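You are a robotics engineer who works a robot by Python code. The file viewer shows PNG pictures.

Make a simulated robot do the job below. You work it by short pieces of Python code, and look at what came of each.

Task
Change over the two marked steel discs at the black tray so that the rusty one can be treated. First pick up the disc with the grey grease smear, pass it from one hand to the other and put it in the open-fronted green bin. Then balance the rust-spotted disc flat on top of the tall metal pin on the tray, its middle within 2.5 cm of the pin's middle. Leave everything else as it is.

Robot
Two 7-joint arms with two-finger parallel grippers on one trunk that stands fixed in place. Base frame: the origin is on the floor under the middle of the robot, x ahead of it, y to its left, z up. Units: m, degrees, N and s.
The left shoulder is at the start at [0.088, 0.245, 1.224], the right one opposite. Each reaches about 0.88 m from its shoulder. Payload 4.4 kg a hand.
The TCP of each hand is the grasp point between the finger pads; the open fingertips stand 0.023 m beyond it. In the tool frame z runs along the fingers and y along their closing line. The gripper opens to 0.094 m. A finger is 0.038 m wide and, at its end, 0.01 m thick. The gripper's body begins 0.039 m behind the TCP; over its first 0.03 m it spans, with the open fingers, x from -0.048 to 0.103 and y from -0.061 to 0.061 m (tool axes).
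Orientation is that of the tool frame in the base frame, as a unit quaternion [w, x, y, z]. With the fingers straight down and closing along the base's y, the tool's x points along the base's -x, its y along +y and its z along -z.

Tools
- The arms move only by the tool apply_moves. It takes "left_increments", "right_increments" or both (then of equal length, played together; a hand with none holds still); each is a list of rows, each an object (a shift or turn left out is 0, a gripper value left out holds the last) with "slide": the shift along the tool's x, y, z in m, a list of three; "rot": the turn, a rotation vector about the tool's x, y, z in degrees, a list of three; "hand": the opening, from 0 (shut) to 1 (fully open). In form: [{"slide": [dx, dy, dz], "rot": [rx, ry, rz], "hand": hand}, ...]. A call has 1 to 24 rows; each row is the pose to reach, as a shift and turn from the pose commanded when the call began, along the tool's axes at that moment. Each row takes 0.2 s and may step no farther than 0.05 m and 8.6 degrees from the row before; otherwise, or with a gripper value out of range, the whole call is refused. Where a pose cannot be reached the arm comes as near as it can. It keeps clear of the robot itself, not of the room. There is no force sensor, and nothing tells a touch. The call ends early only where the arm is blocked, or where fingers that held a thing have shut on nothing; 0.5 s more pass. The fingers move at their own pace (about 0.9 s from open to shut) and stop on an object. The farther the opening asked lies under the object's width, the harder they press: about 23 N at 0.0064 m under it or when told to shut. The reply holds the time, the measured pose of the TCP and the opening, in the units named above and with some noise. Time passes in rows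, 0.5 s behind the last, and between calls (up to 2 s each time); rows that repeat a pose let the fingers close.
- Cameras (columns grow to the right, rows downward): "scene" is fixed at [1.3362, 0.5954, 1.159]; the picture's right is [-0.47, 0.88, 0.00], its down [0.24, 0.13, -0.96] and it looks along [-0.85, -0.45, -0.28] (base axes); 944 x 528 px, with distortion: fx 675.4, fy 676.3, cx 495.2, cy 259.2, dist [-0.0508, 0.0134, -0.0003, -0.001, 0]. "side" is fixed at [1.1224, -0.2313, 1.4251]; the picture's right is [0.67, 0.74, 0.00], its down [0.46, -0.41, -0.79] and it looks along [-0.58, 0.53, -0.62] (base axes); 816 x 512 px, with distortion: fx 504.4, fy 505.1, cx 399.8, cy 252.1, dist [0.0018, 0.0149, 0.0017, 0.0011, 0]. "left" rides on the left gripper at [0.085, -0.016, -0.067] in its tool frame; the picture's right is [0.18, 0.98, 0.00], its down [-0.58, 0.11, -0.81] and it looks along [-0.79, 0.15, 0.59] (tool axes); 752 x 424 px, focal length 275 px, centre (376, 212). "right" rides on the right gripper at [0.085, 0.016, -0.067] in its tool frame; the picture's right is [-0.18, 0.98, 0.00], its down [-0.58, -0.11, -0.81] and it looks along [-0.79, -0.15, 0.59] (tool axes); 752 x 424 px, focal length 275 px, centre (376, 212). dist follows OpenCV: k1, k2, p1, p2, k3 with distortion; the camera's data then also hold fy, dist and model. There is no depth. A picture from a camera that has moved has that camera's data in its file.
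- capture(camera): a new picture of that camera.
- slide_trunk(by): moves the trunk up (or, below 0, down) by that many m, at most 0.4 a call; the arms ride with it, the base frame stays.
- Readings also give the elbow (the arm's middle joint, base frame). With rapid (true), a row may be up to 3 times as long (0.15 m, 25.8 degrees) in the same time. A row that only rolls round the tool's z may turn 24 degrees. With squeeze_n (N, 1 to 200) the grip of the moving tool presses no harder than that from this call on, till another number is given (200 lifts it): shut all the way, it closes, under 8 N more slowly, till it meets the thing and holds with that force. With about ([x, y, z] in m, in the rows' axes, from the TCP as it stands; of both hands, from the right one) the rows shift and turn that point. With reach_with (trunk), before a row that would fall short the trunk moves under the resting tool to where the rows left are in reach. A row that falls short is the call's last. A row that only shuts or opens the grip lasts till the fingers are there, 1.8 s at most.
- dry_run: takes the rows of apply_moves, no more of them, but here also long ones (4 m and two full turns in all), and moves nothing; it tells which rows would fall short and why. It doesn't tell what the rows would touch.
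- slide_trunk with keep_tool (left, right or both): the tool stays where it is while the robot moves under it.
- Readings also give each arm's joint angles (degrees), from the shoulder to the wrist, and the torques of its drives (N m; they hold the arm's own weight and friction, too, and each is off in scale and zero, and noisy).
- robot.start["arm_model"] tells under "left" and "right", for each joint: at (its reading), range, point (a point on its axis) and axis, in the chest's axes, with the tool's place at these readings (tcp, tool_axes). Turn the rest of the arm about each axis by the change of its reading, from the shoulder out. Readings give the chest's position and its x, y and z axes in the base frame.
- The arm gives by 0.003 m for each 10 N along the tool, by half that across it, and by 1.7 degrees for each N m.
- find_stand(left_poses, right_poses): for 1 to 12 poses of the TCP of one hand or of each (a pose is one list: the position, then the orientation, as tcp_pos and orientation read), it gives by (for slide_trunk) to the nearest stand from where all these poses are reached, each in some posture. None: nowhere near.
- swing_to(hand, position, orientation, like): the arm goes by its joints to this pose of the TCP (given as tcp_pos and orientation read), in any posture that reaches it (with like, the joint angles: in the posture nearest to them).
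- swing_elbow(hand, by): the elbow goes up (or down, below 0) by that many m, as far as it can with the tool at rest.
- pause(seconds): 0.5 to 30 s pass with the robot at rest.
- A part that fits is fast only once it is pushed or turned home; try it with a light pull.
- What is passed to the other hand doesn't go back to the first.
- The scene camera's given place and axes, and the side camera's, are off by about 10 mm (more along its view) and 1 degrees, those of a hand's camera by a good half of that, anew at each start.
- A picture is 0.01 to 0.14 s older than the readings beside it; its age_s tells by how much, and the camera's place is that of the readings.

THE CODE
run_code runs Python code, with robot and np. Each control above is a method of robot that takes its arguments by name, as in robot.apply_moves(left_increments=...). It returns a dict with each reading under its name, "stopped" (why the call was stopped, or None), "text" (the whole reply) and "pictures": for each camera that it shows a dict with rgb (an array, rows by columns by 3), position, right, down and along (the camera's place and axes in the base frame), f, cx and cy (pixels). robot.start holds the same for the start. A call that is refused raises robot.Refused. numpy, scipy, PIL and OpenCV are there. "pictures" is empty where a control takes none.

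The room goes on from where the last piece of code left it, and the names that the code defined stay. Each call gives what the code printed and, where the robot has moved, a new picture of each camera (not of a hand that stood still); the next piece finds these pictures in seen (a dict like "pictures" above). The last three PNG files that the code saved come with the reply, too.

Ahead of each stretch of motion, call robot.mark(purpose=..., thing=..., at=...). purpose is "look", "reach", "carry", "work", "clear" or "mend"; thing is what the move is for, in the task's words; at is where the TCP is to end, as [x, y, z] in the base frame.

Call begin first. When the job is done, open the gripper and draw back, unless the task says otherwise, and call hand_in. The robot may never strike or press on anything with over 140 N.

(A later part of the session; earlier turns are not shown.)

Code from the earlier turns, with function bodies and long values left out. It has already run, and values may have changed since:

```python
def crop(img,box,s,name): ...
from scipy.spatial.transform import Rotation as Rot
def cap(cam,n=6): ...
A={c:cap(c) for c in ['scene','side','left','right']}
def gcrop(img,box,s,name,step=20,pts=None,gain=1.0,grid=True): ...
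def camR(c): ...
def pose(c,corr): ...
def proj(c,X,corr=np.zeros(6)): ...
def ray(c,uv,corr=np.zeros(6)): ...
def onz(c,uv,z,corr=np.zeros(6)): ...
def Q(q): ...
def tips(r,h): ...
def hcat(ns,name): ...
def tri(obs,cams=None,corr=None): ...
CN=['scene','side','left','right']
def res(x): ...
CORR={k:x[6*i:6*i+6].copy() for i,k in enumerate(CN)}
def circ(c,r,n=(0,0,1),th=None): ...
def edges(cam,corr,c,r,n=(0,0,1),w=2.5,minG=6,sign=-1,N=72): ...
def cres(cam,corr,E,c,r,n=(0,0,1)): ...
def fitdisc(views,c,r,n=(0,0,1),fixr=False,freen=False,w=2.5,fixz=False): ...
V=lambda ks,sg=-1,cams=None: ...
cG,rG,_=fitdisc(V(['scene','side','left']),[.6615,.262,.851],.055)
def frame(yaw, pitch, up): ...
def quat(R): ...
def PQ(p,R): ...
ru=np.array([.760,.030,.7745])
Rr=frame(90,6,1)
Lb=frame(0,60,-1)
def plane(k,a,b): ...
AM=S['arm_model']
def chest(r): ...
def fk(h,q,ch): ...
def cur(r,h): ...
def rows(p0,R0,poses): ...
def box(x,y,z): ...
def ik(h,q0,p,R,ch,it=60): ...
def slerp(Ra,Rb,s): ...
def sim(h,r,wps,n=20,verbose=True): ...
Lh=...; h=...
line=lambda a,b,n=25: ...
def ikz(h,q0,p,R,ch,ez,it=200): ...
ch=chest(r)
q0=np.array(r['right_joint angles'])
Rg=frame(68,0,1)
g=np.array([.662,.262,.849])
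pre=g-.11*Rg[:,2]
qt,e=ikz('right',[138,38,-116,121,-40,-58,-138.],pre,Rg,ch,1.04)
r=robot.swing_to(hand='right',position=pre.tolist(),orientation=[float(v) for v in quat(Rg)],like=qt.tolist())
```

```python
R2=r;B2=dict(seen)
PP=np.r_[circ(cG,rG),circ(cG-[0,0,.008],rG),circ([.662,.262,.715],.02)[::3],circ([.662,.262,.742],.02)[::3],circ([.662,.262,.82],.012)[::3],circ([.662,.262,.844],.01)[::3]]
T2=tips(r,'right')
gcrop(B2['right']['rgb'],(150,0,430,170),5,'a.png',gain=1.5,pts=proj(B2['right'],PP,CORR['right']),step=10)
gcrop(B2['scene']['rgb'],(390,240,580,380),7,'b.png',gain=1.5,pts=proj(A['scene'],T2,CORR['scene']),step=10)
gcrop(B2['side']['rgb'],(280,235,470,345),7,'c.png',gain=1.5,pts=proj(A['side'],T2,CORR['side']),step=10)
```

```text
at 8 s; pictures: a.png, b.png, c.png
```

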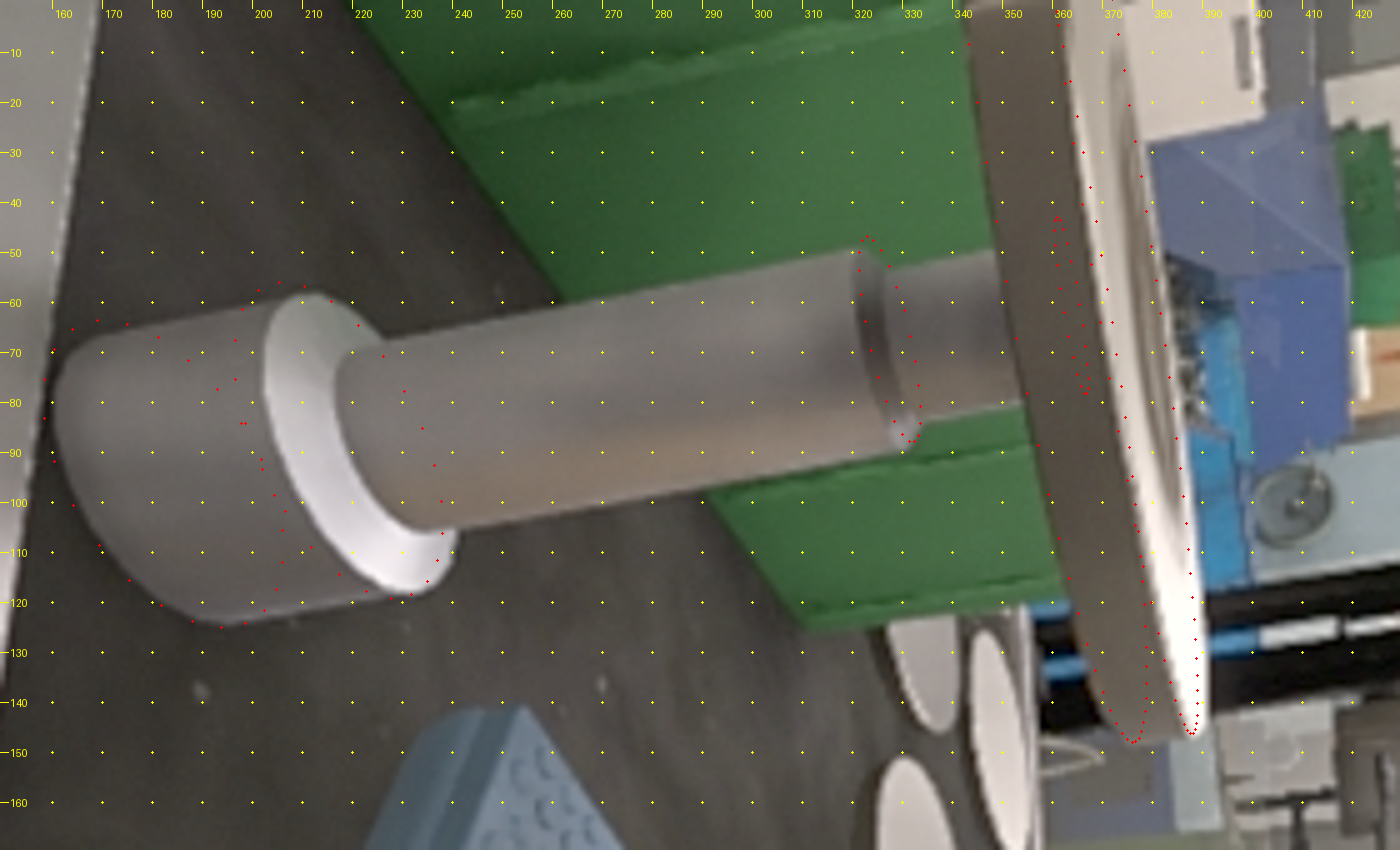

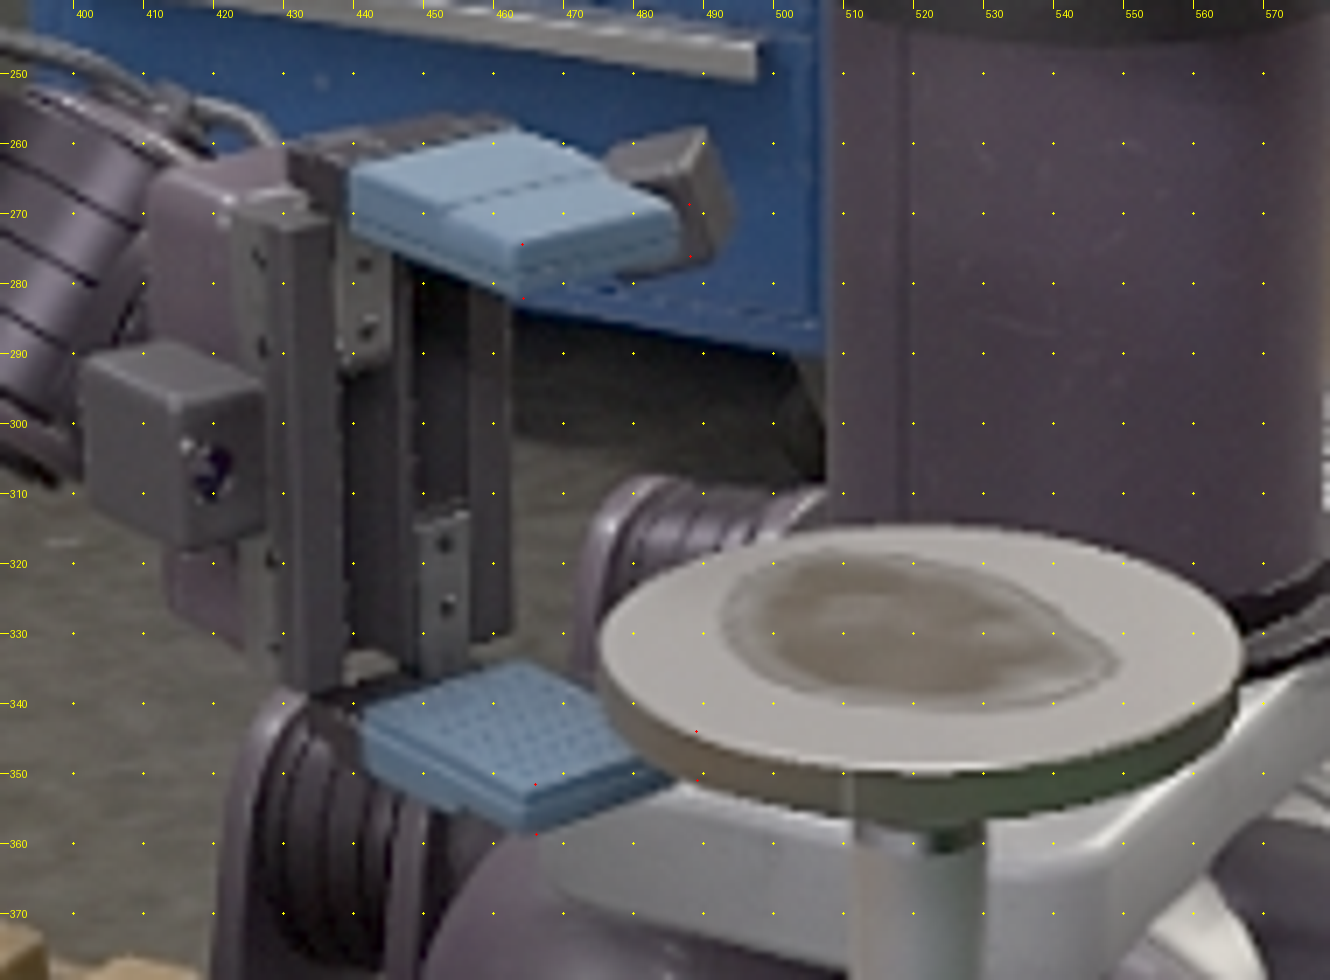

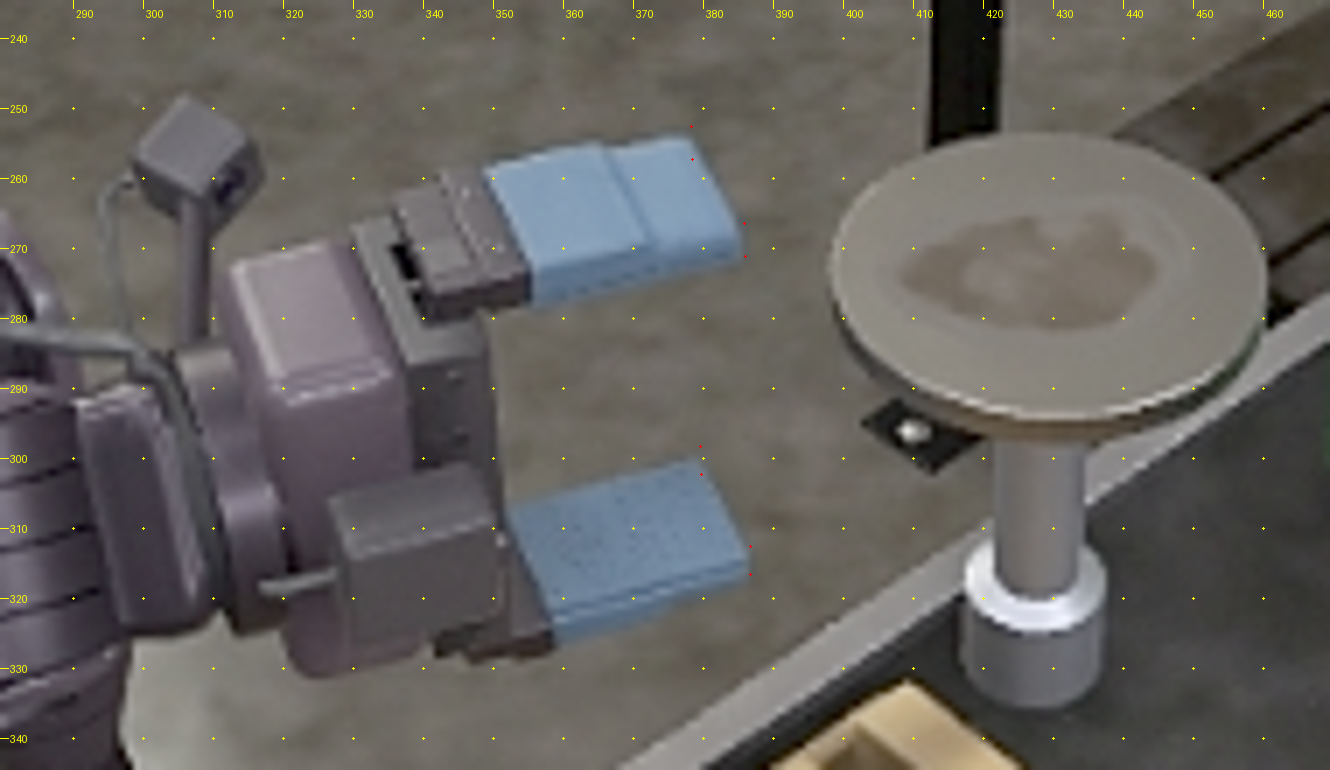

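```python
def ease(n):
    s=np.linspace(0,1,n+1)[1:];return s*s*(3-2*s)
CMD={'right':(pre.copy(),Rg.copy()),'left':cur(r,'left')}
def go(left=None,right=None,dry=False,**kw):
    global r
    a={}
    for h_,ps in (('left',left),('right',right)):
        if ps is not None:a[h_+'_increments']=rows(*CMD[h_],ps)
    if dry:
        t=robot.dry_run(**a)['text'];print('dry:',t);return t
    r=robot.apply_moves(**a,**kw);print(r['stopped']);print(r['text'])
    for h_,ps in (('left',left),('right',right)):
        if ps is not None:
            CMD[h_]=(np.array(ps[-1][0]),ps[-1][1]);p,R=cur(r,h_)
            print(h_,'err',p-ps[-1][0],Rot.from_matrix(ps[-1][1].T@R).as_rotvec(degrees=True))
    return r
g=np.array([.662,.262,.8483]);pg=g-.046*Rg[:,2]
hs=[.9,.78,.66,.54,.44,.34]
ps=[(pre+(pg-pre)*s,Rg,hh) for s,hh in zip(ease(6),hs)]+[(pg,Rg,.2),(pg,Rg,0)]
robot.mark(purpose='reach',thing='disc with the grey grease smear',at=pg.round(4).tolist())
go(right=ps);
```

```text
None
time: 10.6
left_tcp_pos: [0.4458, 0.4519, 0.9436]
left_orientation: [0.0, -0.001, 1.0, 0.0]
left_grip_width: 0.0942
left_joint angles: [-0.7, 73.9, 71.8, 138.3, 101.9, -115.2, 36.7]
left_joint torques: [-1.66, 14.35, 7.98, -1.84, 0.22, 0.01, -0.12]
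left_elbow: [0.1825, 0.6128, 0.9534]
right_tcp_pos: [0.6449, 0.2184, 0.848]
right_orientation: [0.135, 0.135, 0.694, 0.694]
right_grip_width: 0.01
right_joint angles: [134.3, 32.5, -108.4, 107.8, -40.2, -47.0, -137.5]
right_joint torques: [30.78, 4.95, 7.19, -1.81, -0.48, -0.54, 0.29]
right_elbow: [0.6377, -0.2265, 1.0242]
right joints allow a turn about the tool's z of: [320.0, -70.0]
trunk travel left (down, up): [-0.035, 0.353]
chest position: [0.2106, 0.0015, 1.0266]
chest axes: [[0.7139, 0.0, -0.7003], [0.0, 1.0, 0.0], [0.7003, 0.0, 0.7139]]
right err [ 0.0001 -0.0009 -0.0003] [-0.     -0.0159  0.    ]
at 11 s; pictures: scene, right, side
```

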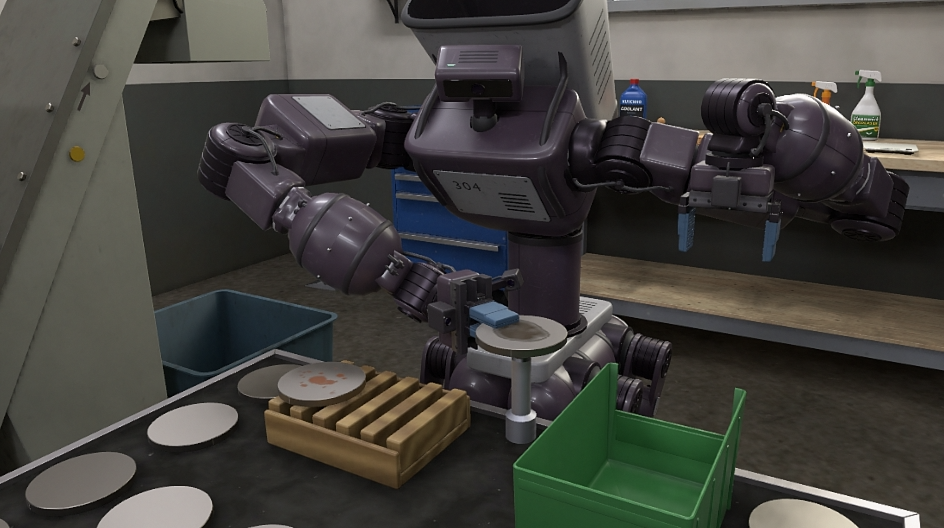

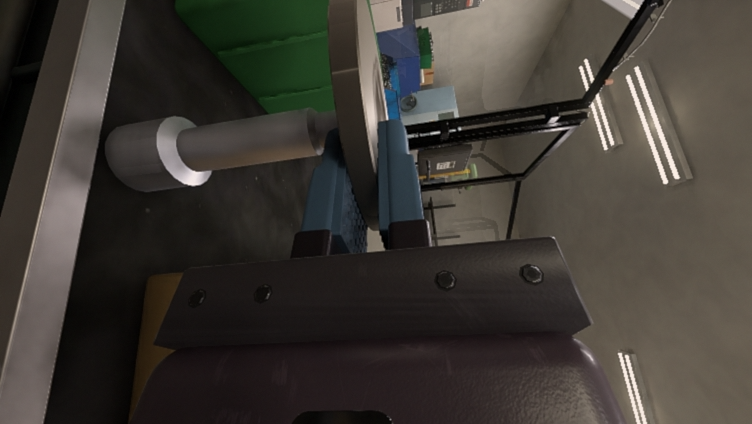

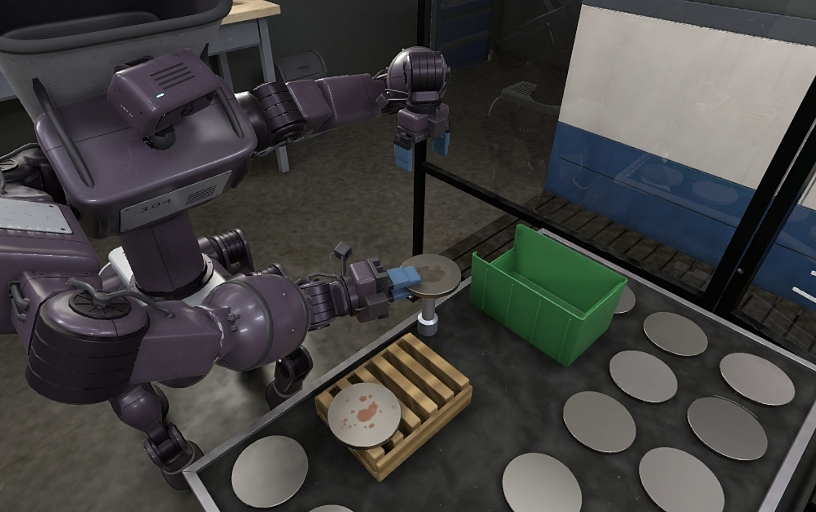

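```python
R3=r;B3=dict(seen)
h=np.array([.675,.272,.94])
for yl in (-50,-60,-70):
    Lh=frame(yl,0,-1)
    sim('left',r,[(h-.115*Lh[:,2],Lh),(h-.053*Lh[:,2],Lh),(np.array([.70,.42,.97]),frame(-15,40,-1)),(np.array([.75,.447,.81]),Lb)])
Lh=frame(-60,0,-1);lpre=h-.115*Lh[:,2]
n=18
def trap(n,a=.25):
    t=(np.arange(n)+.5)/n;v=np.minimum(1,np.minimum(t,1-t)/a);s=np.cumsum(v);return s/s[-1]
def bez(P,s):
    P=[np.array(p,float) for p in P]
    while len(P)>1:P=[a+(b-a)*s for a,b in zip(P[:-1],P[1:])]
    return P[0]
def chk(h_,ps):
    p,R=CMD[h_];m=[0,0]
    for e in ps:
        m=[max(m[0],np.linalg.norm(e[0]-p)),max(m[1],np.degrees(Rot.from_matrix(R.T@e[1]).magnitude()))];p,R=e[0],e[1]
    print(h_,len(ps),'max step',m)
lp0,LR0=CMD['left']
LP=[(lp0+(lpre-lp0)*s,slerp(LR0,Lh,s),1-.45*s) for s in trap(n)]
ph=h-.046*Rg[:,2]
RP=[(bez([pg,pg+[0,0,.06],ph],s),Rg,0) for s in ease(n)]
chk('left',LP);go(left=LP,right=RP,dry=True)
```

```text
left [0.601 0.36  0.94 ] [ 28.  45.  42. 130. 110. -53.  51.] err 0.0 elbow [0.215 0.508 0.739] wrist [0.497 0.484 0.94 ]
left [0.641 0.313 0.94 ] [ 35.  48.  31. 130. 100. -46.  57.] err 0.0 elbow [0.261 0.513 0.744] wrist [0.537 0.437 0.94 ]
left [0.7  0.42 0.97] [ 33.  81.  34. 122.  72. -67. 110.] err 0.0 elbow [0.305 0.606 0.93 ] wrist [0.58  0.452 1.074]
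left [0.75  0.447 0.81 ] [ 48.  83.  -1. 108.  63. -69. 122.] err 0.0 elbow [0.355 0.593 0.927] wrist [0.669 0.447 0.95 ]
left [0.618 0.372 0.94 ] [ 31.  50.  39. 121. 123. -59.  41.] err 0.0 elbow [0.24  0.529 0.761] wrist [0.536 0.512 0.94 ]
left [0.649 0.318 0.94 ] [ 36.  52.  30. 123. 116. -51.  45.] err 0.0 elbow [0.277 0.529 0.764] wrist [0.567 0.458 0.94 ]
left [0.7  0.42 0.97] [ 21.  88.  39. 121.  75. -58. 113.] err 0.0 elbow [0.289 0.616 0.981] wrist [0.58  0.452 1.074]
left [0.75  0.447 0.81 ] [  1. 127.  13. 105.  83. -27. 139.] err 0.0 elbow [0.407 0.541 1.158] wrist [0.669 0.447 0.95 ]
left [0.636 0.38  0.94 ] [ 34.  56.  35. 113. 134. -66.  32.] err 0.0 elbow [0.269 0.549 0.788] wrist [0.58  0.532 0.94 ]
left [0.657 0.322 0.94 ] [ 39.  57.  26. 116. 129. -57.  35.] err 0.0 elbow [0.298 0.545 0.788] wrist [0.601 0.474 0.94 ]
left [0.7  0.42 0.97] [  8.  93.  47. 120.  77. -52. 115.] err 0.0 elbow [0.28  0.618 1.02 ] wrist [0.58  0.452 1.074]
left [0.75  0.447 0.81 ] [ -6. 122.  25. 104.  80. -32. 137.] err 0.0 elbow [0.396 0.558 1.133] wrist [0.669 0.447 0.95 ]
left 18 max step [np.float64(0.013979357709482516), np.float64(6.920579771826854)]
dry: every row is in reach
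at 11 s; pictures: scene, side
```

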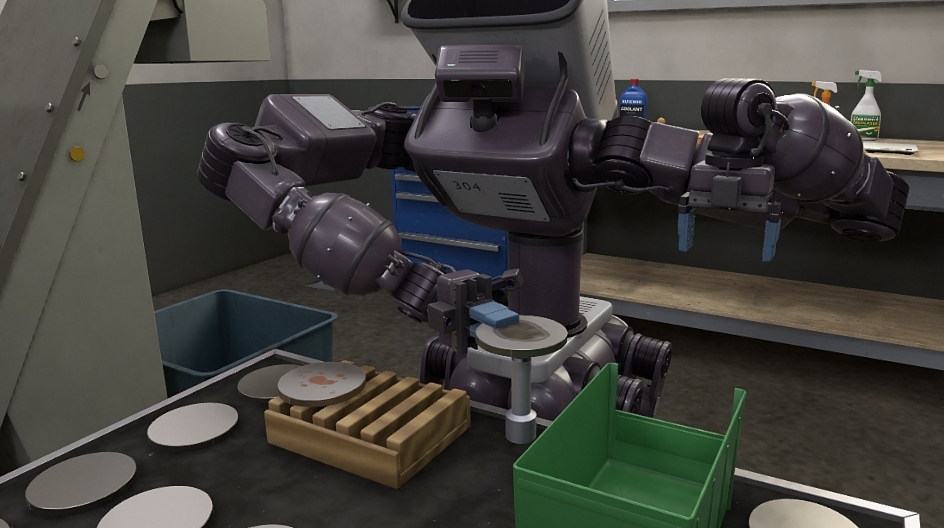

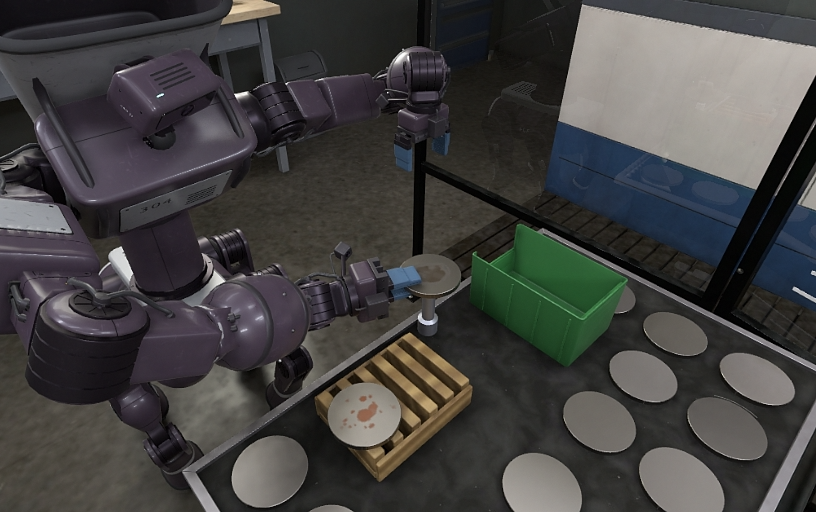

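```python
robot.mark(purpose='carry',thing='disc with the grey grease smear',at=ph.round(4).tolist())
go(left=LP,right=RP);
```

```text
None
time: 14.7
left_tcp_pos: [0.618, 0.3712, 0.9393]
left_orientation: [-0.181, 0.182, -0.682, 0.685]
left_grip_width: 0.0528
left_joint angles: [22.9, 58.5, 37.4, 120.9, 133.7, -50.4, 32.0]
left_joint torques: [5.69, 18.94, 9.53, 5.17, 0.91, 0.38, -0.09]
left_elbow: [0.2206, 0.5651, 0.8105]
right_tcp_pos: [0.6596, 0.2301, 0.9387]
right_orientation: [0.136, 0.133, 0.695, 0.693]
right_grip_width: 0.01
right_joint angles: [144.0, 35.4, -105.1, 109.7, -29.8, -42.2, -138.6]
right_joint torques: [35.03, 6.15, 10.85, -5.05, -1.12, -1.92, 0.32]
right_elbow: [0.6328, -0.2304, 1.0911]
left joints allow a turn about the tool's z of: [230.0, -160.0]
right joints allow a turn about the tool's z of: [300.0, -70.0]
trunk travel left (down, up): [-0.035, 0.353]
chest position: [0.2121, 0.0001, 1.0263]
chest axes: [[0.7139, -0.0001, -0.7003], [0.0, 1.0, -0.0001], [0.7003, 0.0001, 0.7139]]
left err [ 0.0005 -0.0004 -0.0007] [ 0.2138  0.2572 -0.1412]
right err [ 0.0018  0.0008 -0.0013] [ 0.1127  0.0636 -0.2696]
at 15 s; pictures: scene, right, left, side
```

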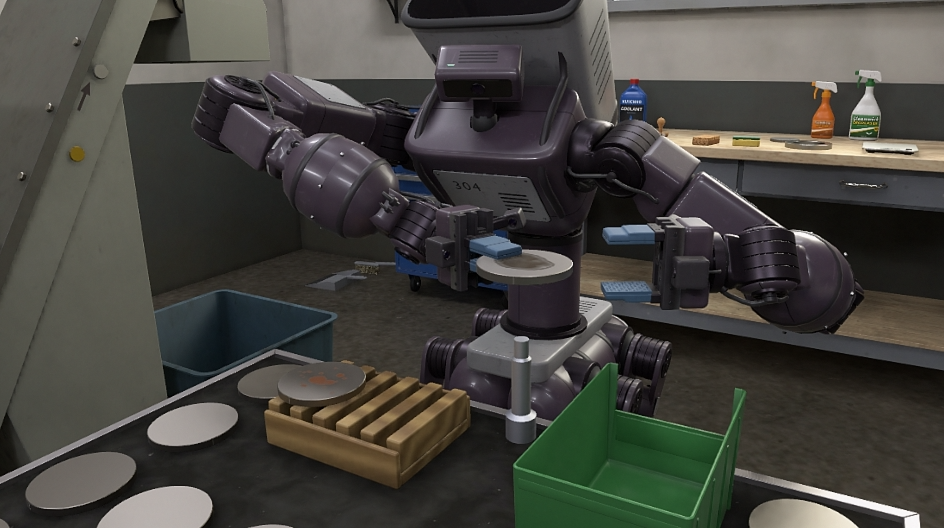

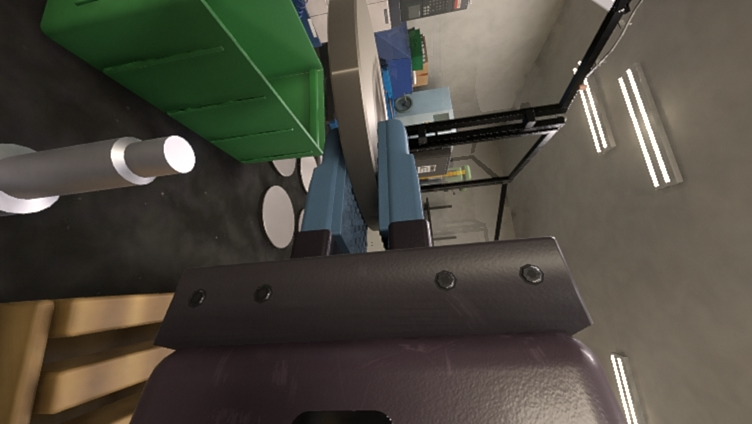

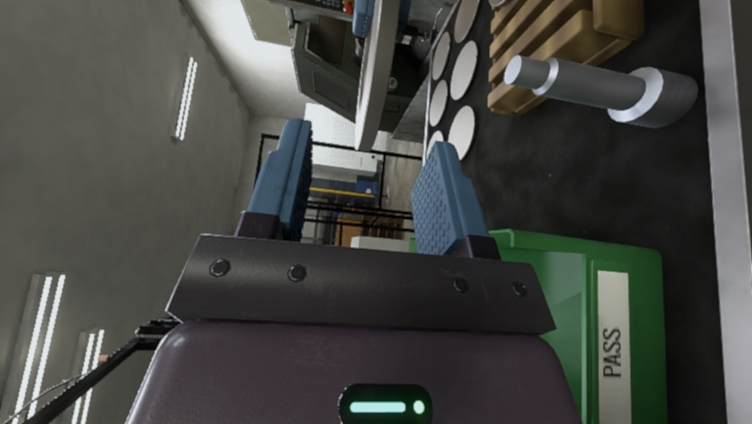

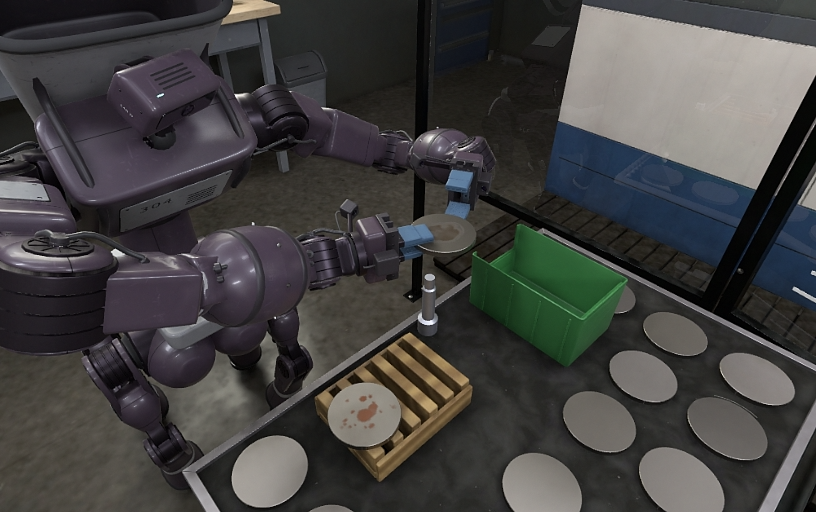

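```python
R4=r;B4=dict(seen)
p_,R_=cur(r,'right');c0=p_+.0468*R_[:,2]+[0,0,.004]
print(c0)
cH,_,nH=fitdisc(V(['scene','side'],cams=B4),c0,.0546,fixr=True,freen=True)
pin,rp_,_=fitdisc(V(['right','left','side'],cams=B4),[.662,.262,.844],.009,w=3)
for k in CN: fitdisc(V([k],cams=B4),[.662,.262,.8435],.0088,w=3 if k in('left','right') else 1.5,fixz=True)
PP=np.r_[circ(cH,rG,nH),circ(cH-nH*.009,rG,nH),circ(pin,rp_)[::4],tips(r,'left')]
gcrop(B4['scene']['rgb'],(455,210,680,370),6,'a.png',gain=1.3,pts=proj(A['scene'],PP,CORR['scene']),step=10)
gcrop(B4['left']['rgb'],(260,0,570,210),5,'b.png',gain=1.3,pts=proj(B4['left'],PP,CORR['left']),step=10)
gcrop(B4['right']['rgb'],(130,0,440,240),4,'c.png',gain=1.3,pts=proj(B4['right'],PP,CORR['right']),step=10)
```

```text
[0.6771 0.2735 0.9426]
disc [0.6753 0.2723 0.9423] 0.0546 [0.0021 0.0039 1.    ] [(63, np.float64(0.19)), (54, np.float64(0.2))]
disc [0.662  0.262  0.8431] 0.0091 [-0. -0.  1.] [(72, np.float64(0.11)), (18, np.float64(0.95)), (72, np.float64(0.1))]
disc [0.6632 0.2627 0.8435] 0.009 [0. 0. 1.] [(72, np.float64(0.19))]
disc [0.6626 0.2615 0.8435] 0.0091 [ 0. -0.  1.] [(72, np.float64(0.11))]
disc [0.6664 0.2602 0.8435] 0.0094 [-0.  0.  1.] [(72, np.float64(0.19))]
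disc [0.6615 0.2617 0.8435] 0.0091 [-0. -0.  1.] [(72, np.float64(0.11))]
at 15 s; pictures: a.png, b.png, c.png
```

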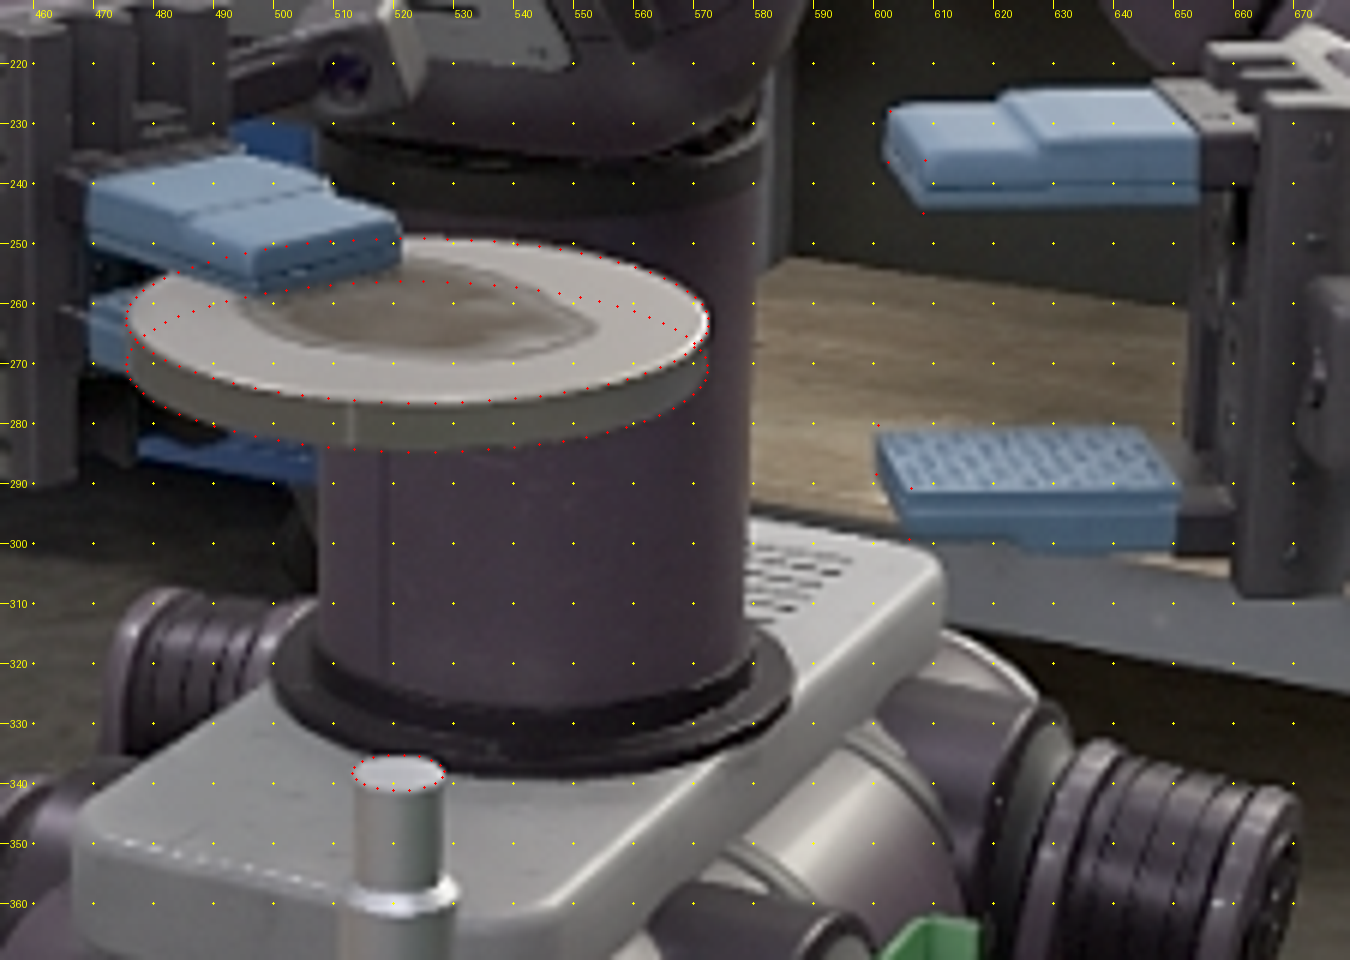

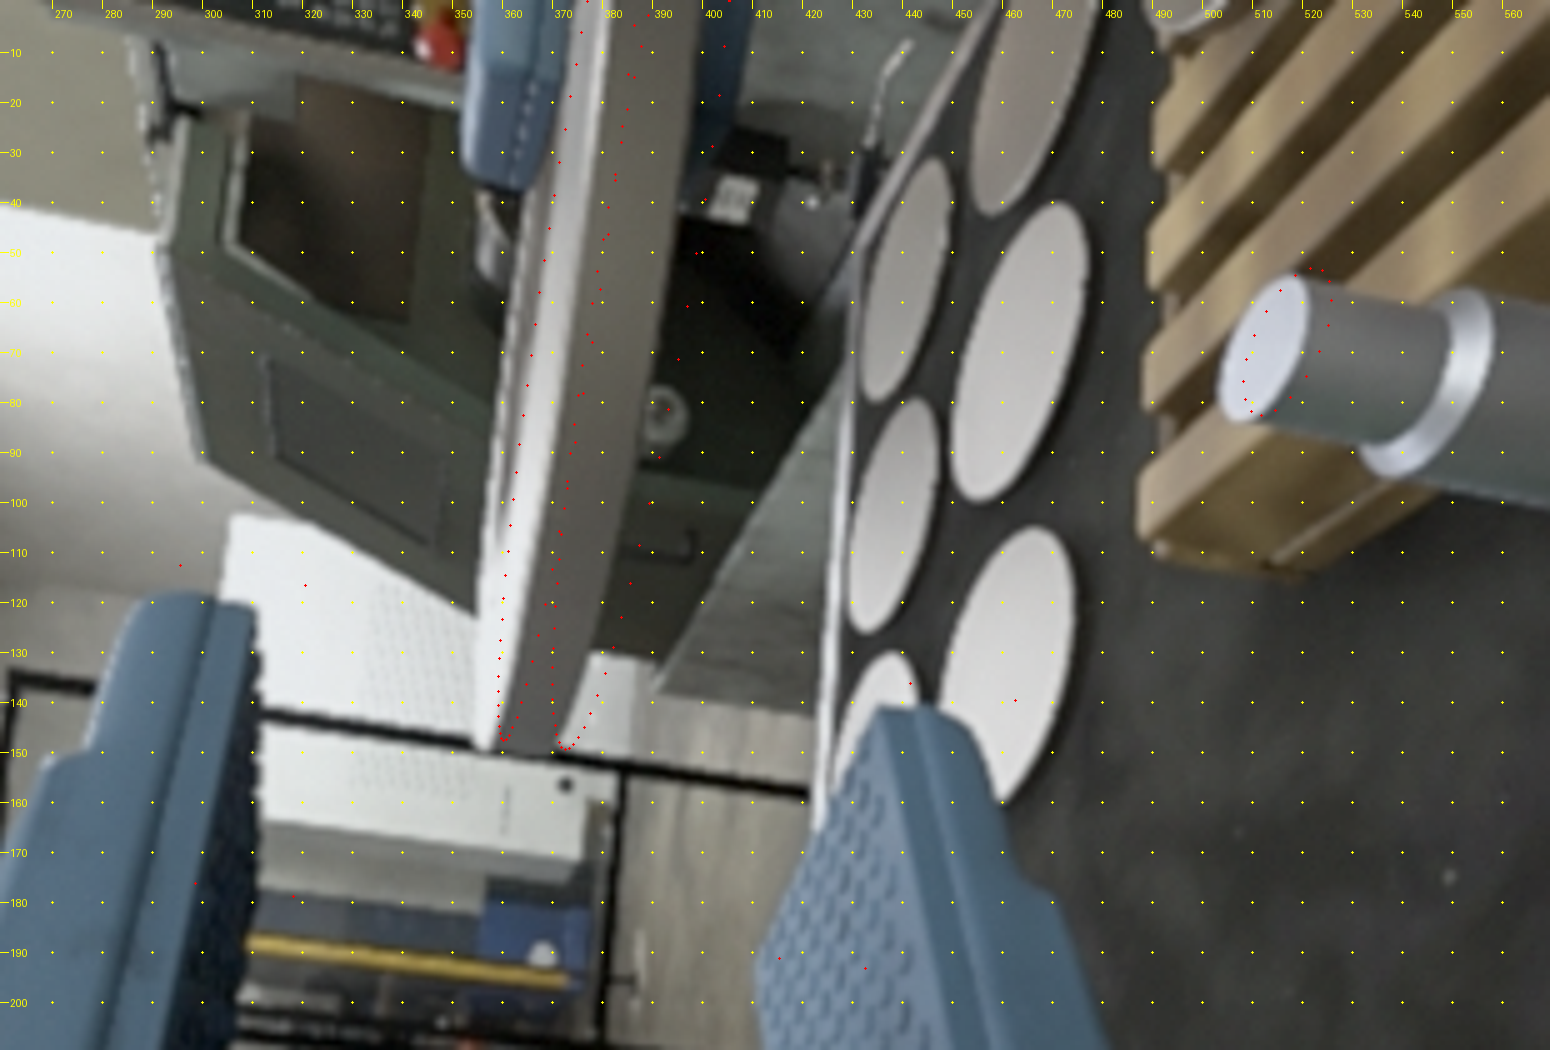

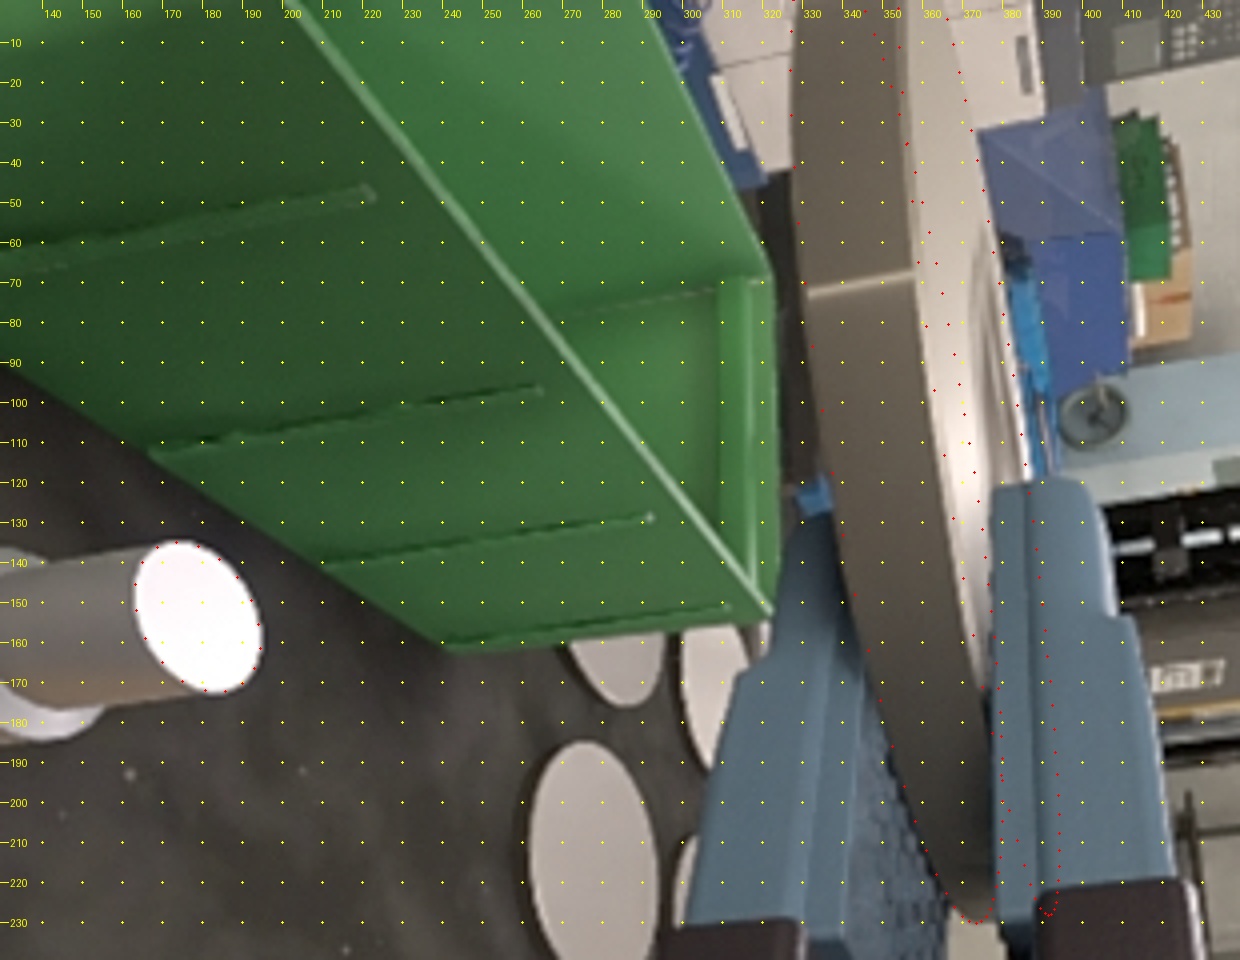

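```python
hc=np.array([.676,.273,.9388]);lg=hc-.052*Lh[:,2]
hs=[.55,.53,.48,.42,.36,.3]
ps=[(lpre+(lg-lpre)*s,Lh,hh) for s,hh in zip(ease(6),hs)]+[(lg,Lh,0)]
robot.mark(purpose='reach',thing='disc with the grey grease smear',at=lg.round(4).tolist())
go(left=ps);
```

```text
None
time: 17.0
left_tcp_pos: [0.6504, 0.3185, 0.9388]
left_orientation: [0.18, -0.182, 0.685, -0.682]
left_grip_width: 0.01
left_joint angles: [30.0, 62.6, 26.5, 122.4, 128.6, -41.3, 35.6]
left_joint torques: [9.35, 17.71, 9.65, 4.28, 0.78, 0.41, -0.11]
left_elbow: [0.2663, 0.5691, 0.8189]
right_tcp_pos: [0.6596, 0.2302, 0.9386]
right_orientation: [0.135, 0.136, 0.694, 0.695]
right_grip_width: 0.01
right_joint angles: [143.8, 35.4, -104.9, 109.6, -30.0, -42.3, -138.5]
right_joint torques: [35.46, 5.79, 10.41, -4.99, -1.05, -1.79, 0.22]
right_elbow: [0.6348, -0.2294, 1.0913]
left joints allow a turn about the tool's z of: [220.0, -160.0]
trunk travel left (down, up): [-0.035, 0.353]
chest position: [0.2122, 0.0002, 1.0262]
chest axes: [[0.7138, -0.0001, -0.7004], [0.0, 1.0, -0.0002], [0.7004, 0.0001, 0.7138]]
left err [0.0004 0.0005 0.    ] [-0.2768  0.3355 -0.0936]
at 17 s; pictures: scene, left, side
```

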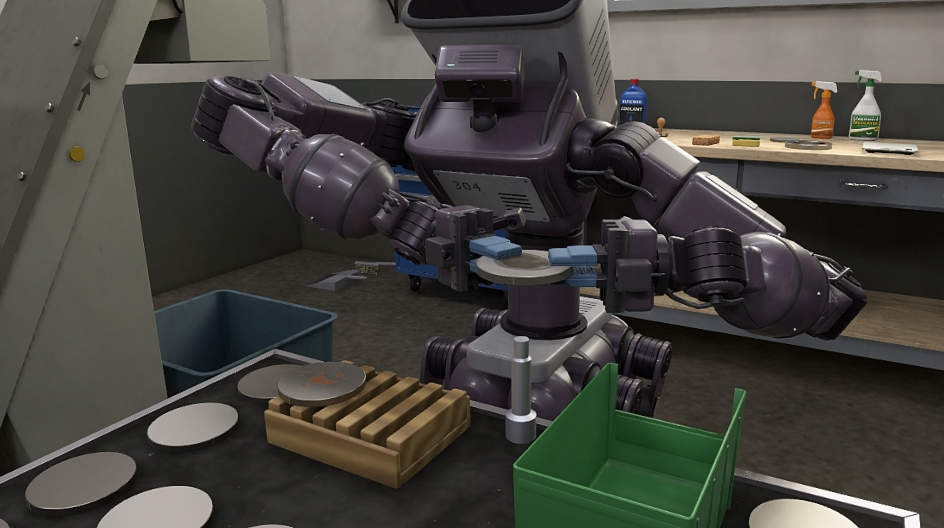

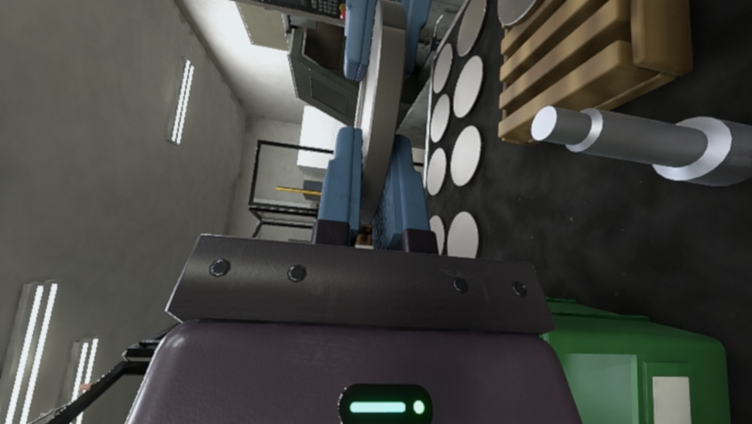

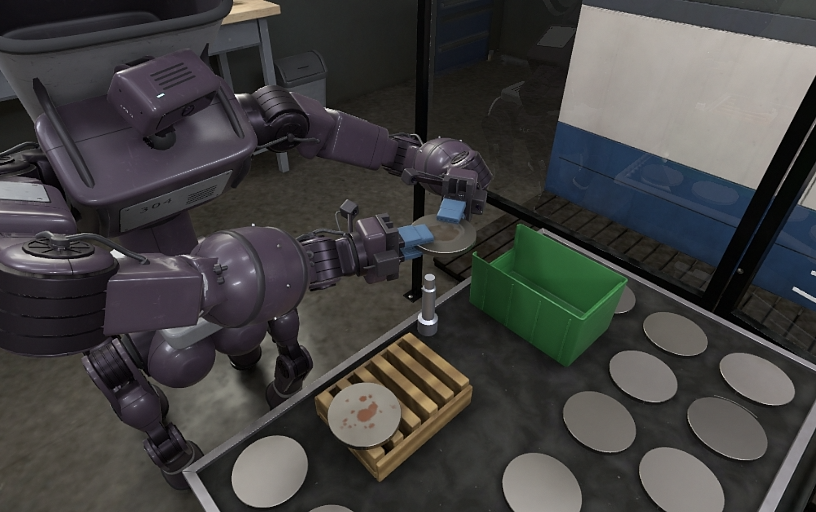

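```python
pb=ph+[0.005,-.085,0]
ps=[(ph,Rg,.45)]+[(ph+(pb-ph)*s,Rg,.45) for s in ease(5)]
robot.mark(purpose='clear',thing='disc with the grey grease smear',at=pb.round(4).tolist())
go(right=ps);
R5=r
B5={k:robot.capture(camera=k)['pictures'][k] for k in ('scene','side','left')}
cH,_,nH=fitdisc(V(['scene','side'],cams=B5),cH,.0546,fixr=True,freen=True)
p_,R_=cur(r,'left');print('in tool',R_.T@(cH-.0045*nH-p_),R_.T@nH)
print('floor corner',tri(dict(scene=(608,459),left=(314,114))), onz(A['scene'],(608,459),.718,CORR['scene']),onz(A['side'],(512,271),.718,CORR['side']),onz(A['left'],[(314,174),(365.5,180)],.718,CORR['left']))
t,d=ray(A['scene'],[(616,409),(724,435),(617,363),(734,388)],CORR['scene']);print([t+dd*(.667-t[0])/dd[0] for dd in d])
```

```text
None
time: 19.2
left_tcp_pos: [0.6497, 0.3197, 0.9376]
left_orientation: [0.182, -0.183, 0.687, -0.679]
left_grip_width: 0.01
left_joint angles: [29.3, 63.3, 26.5, 122.5, 128.7, -40.6, 35.3]
left_joint torques: [12.49, 18.46, 13.42, 6.64, 1.56, 1.1, -0.1]
left_elbow: [0.2637, 0.5704, 0.8255]
right_tcp_pos: [0.662, 0.1457, 0.9405]
right_orientation: [0.134, 0.136, 0.694, 0.694]
right_grip_width: 0.0422
right_joint angles: [142.5, 48.1, -106.6, 119.5, -36.4, -40.5, -136.7]
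right_joint torques: [29.49, 4.42, 7.27, -3.01, -0.53, -0.75, 0.28]
right_elbow: [0.6239, -0.3151, 1.0937]
right joints allow a turn about the tool's z of: [360.0, -70.0]
trunk travel left (down, up): [-0.035, 0.353]
chest position: [0.212, 0.0001, 1.0264]
chest axes: [[0.7141, 0.0, -0.7001], [0.0, 1.0, 0.0], [0.7001, 0.0, 0.7141]]
right err [-0.0008  0.0014  0.0005] [ 0.0309 -0.0159  0.1591]
disc [0.6761 0.2726 0.9403] 0.0546 [ 0.0107 -0.0149  0.9998] [(59, np.float64(0.2)), (62, np.float64(0.19))]
in tool [0.0006 0.0012 0.0539] [-0.0034 -1.      0.0069]
floor corner [0.6976 0.3845 0.7369] [[0.6698 0.3793 0.718 ]] [[0.6709 0.5135 0.718 ]] [[0.8921 0.3801 0.718 ]
 [0.8898 0.5145 0.718 ]]
[array([0.667 , 0.3849, 0.7826]), array([0.667 , 0.5041, 0.7817]), array([0.667 , 0.3835, 0.8389]), array([0.667 , 0.5092, 0.8373])]
at 19 s; pictures: scene, right, side
```

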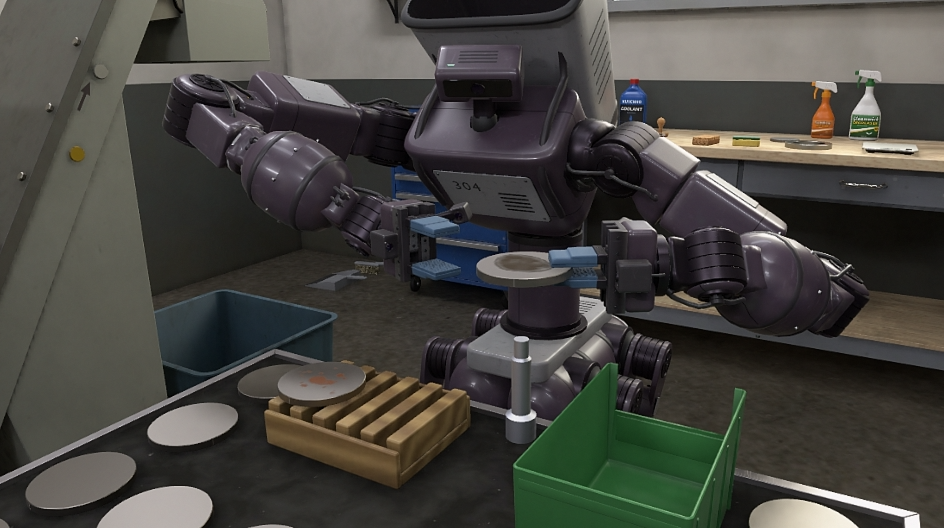

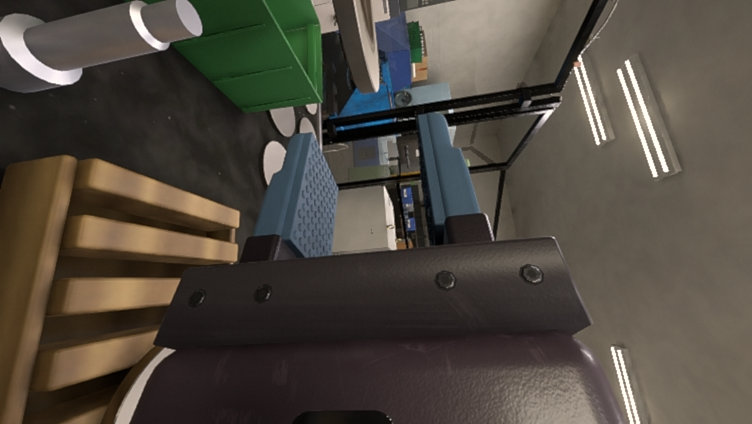

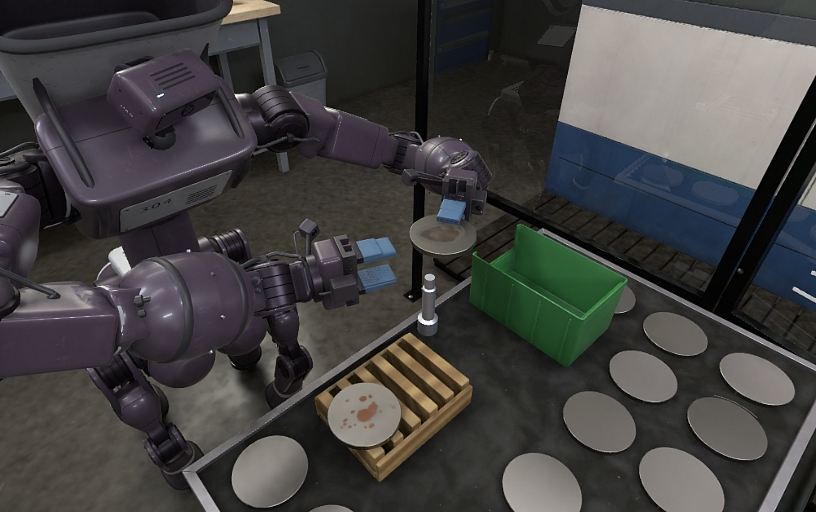

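```python
def grid(x,y,z,d=.006):
    ax=[np.linspace(a,b,max(2,int(abs(b-a)/d)+1)) for a,b in (x,y,z)];return np.stack(np.meshgrid(*ax),-1).reshape(-1,3)
def handpts(h_,op):
    s=1 if h_=='right' else -1;w=max(op*.047,.005)
    sph=np.random.default_rng(0).normal(size=(200,3));sph/=np.linalg.norm(sph,axis=1)[:,None]
    return dict(fing=np.concatenate([grid((-.019,.019),(k*w,k*(w+t)),z) for k in(1,-1) for t,z in((.01,(0,.023)),(.014,(-.05,.003)))]),
      body=np.r_[grid((-.028,.028),(-.049,.049),(-.09,-.039)),grid((-.048,-.02),(-.018,.018),(-.083,-.045))],
      cam=np.r_[sph*.021+[.094,s*.018,-.077],np.concatenate([sph[:20]*.006+p for p in np.linspace([.03,s*.006,-.098],[.085,s*.016,-.077],8)])],
      wrist=sph*.055+[0,0,-.162])
OB=dict(binR=([.665,.373,.715],[.897,.379,.838]),binL=([.665,.514,.715],[.897,.520,.838]),binB=([.885,.373,.715],[.897,.52,.838]),binF=([.665,.373,.715],[.673,.52,.783]),flR=([.665,.373,.715],[.67,.386,.838]),flL=([.665,.505,.715],[.67,.52,.838]),floor=([.6,-.21,.6],[1.22,.7,.718]),pin=([.65,.25,.7],[.674,.274,.8432]),pallet=([.672,-.003,.7],[.83,.198,.77]),d1=([.655,-.164,.7],[.905,-.054,.7245]))
def clear(h_,ps,disc=None,top=6):
    best={}
    for i,e in enumerate(ps):
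        H=handpts(h_,e[2])
        if disc is not None:H['disc']=np.r_[circ(np.array(disc)+[0,.0045,0],.0546,(0,1,0)),circ(np.array(disc)-[0,.0045,0],.0546,(0,1,0))]
        for k,P in H.items():
            W=e[0]+P@e[1].T
            for o,(a,b) in OB.items():
                q=np.maximum(np.array(a)-W,W-np.array(b));d=(np.linalg.norm(np.maximum(q,0),axis=1)+np.minimum(q.max(1),0)).min()
                if d<best.get((k,o),(9,))[0]:best[(k,o)]=(d,i)
    print([(k,round(float(v[0]),4),v[1]) for k,v in sorted(best.items(),key=lambda t:t[1][0])[:top]])
dl=np.array([.0005,.001,.053])
Lb=frame(0,50,-1);c0=lg+Lh@dl;c1=np.array([.79,.4467,.875])
LP=[]
for s in trap(14):
    R_=frame(-60*(1-s),50*s,-1);LP.append((bez([c0,[.735,.44,.96],c1],s)-R_@dl,R_,0))
chk('left',LP);clear('left',LP,dl)
if go(left=LP,dry=True)=='every row is in reach':
    robot.mark(purpose='carry',thing='disc with the grey grease smear',at=LP[-1][0].round(4).tolist())
    go(left=LP)
```

```text
left 14 max step [np.float64(0.024534934121943006), np.float64(7.386835572579698)]
[(('disc', 'binL'), 0.024, 13), (('disc', 'binR'), 0.0243, 13), (('body', 'binR'), 0.0545, 0), (('body', 'flR'), 0.0545, 0), (('disc', 'binB'), 0.0565, 13), (('fing', 'binL'), 0.0699, 13)]
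dry: every row is in reach
None
time: 22.5
left_tcp_pos: [0.7564, 0.4483, 0.9157]
left_orientation: [0.239, -0.663, 0.667, -0.242]
left_grip_width: 0.01
left_joint angles: [-11.0, 109.0, 50.4, 107.8, 75.1, -46.7, 131.6]
left_joint torques: [20.39, 9.99, 16.48, -3.3, -0.58, 0.99, -0.14]
left_elbow: [0.3373, 0.59, 1.0926]
right_tcp_pos: [0.6623, 0.1462, 0.9404]
right_orientation: [0.134, 0.136, 0.694, 0.694]
right_grip_width: 0.0422
right_joint angles: [142.5, 48.1, -106.5, 119.5, -36.3, -40.5, -136.8]
right_joint torques: [29.94, 4.87, 7.45, -3.47, -0.55, -0.71, 0.27]
right_elbow: [0.6239, -0.3151, 1.0937]
left joints allow a turn about the tool's z of: [300.0, -40.0]
trunk travel left (down, up): [-0.035, 0.353]
chest position: [0.2122, 0.0002, 1.0261]
chest axes: [[0.7134, -0.0002, -0.7007], [0.0001, 1.0, -0.0003], [0.7007, 0.0001, 0.7134]]
left err [-0.0003  0.0011 -0.0005] [-0.2345  0.3393  0.2214]
at 22 s; pictures: scene, left, side
```

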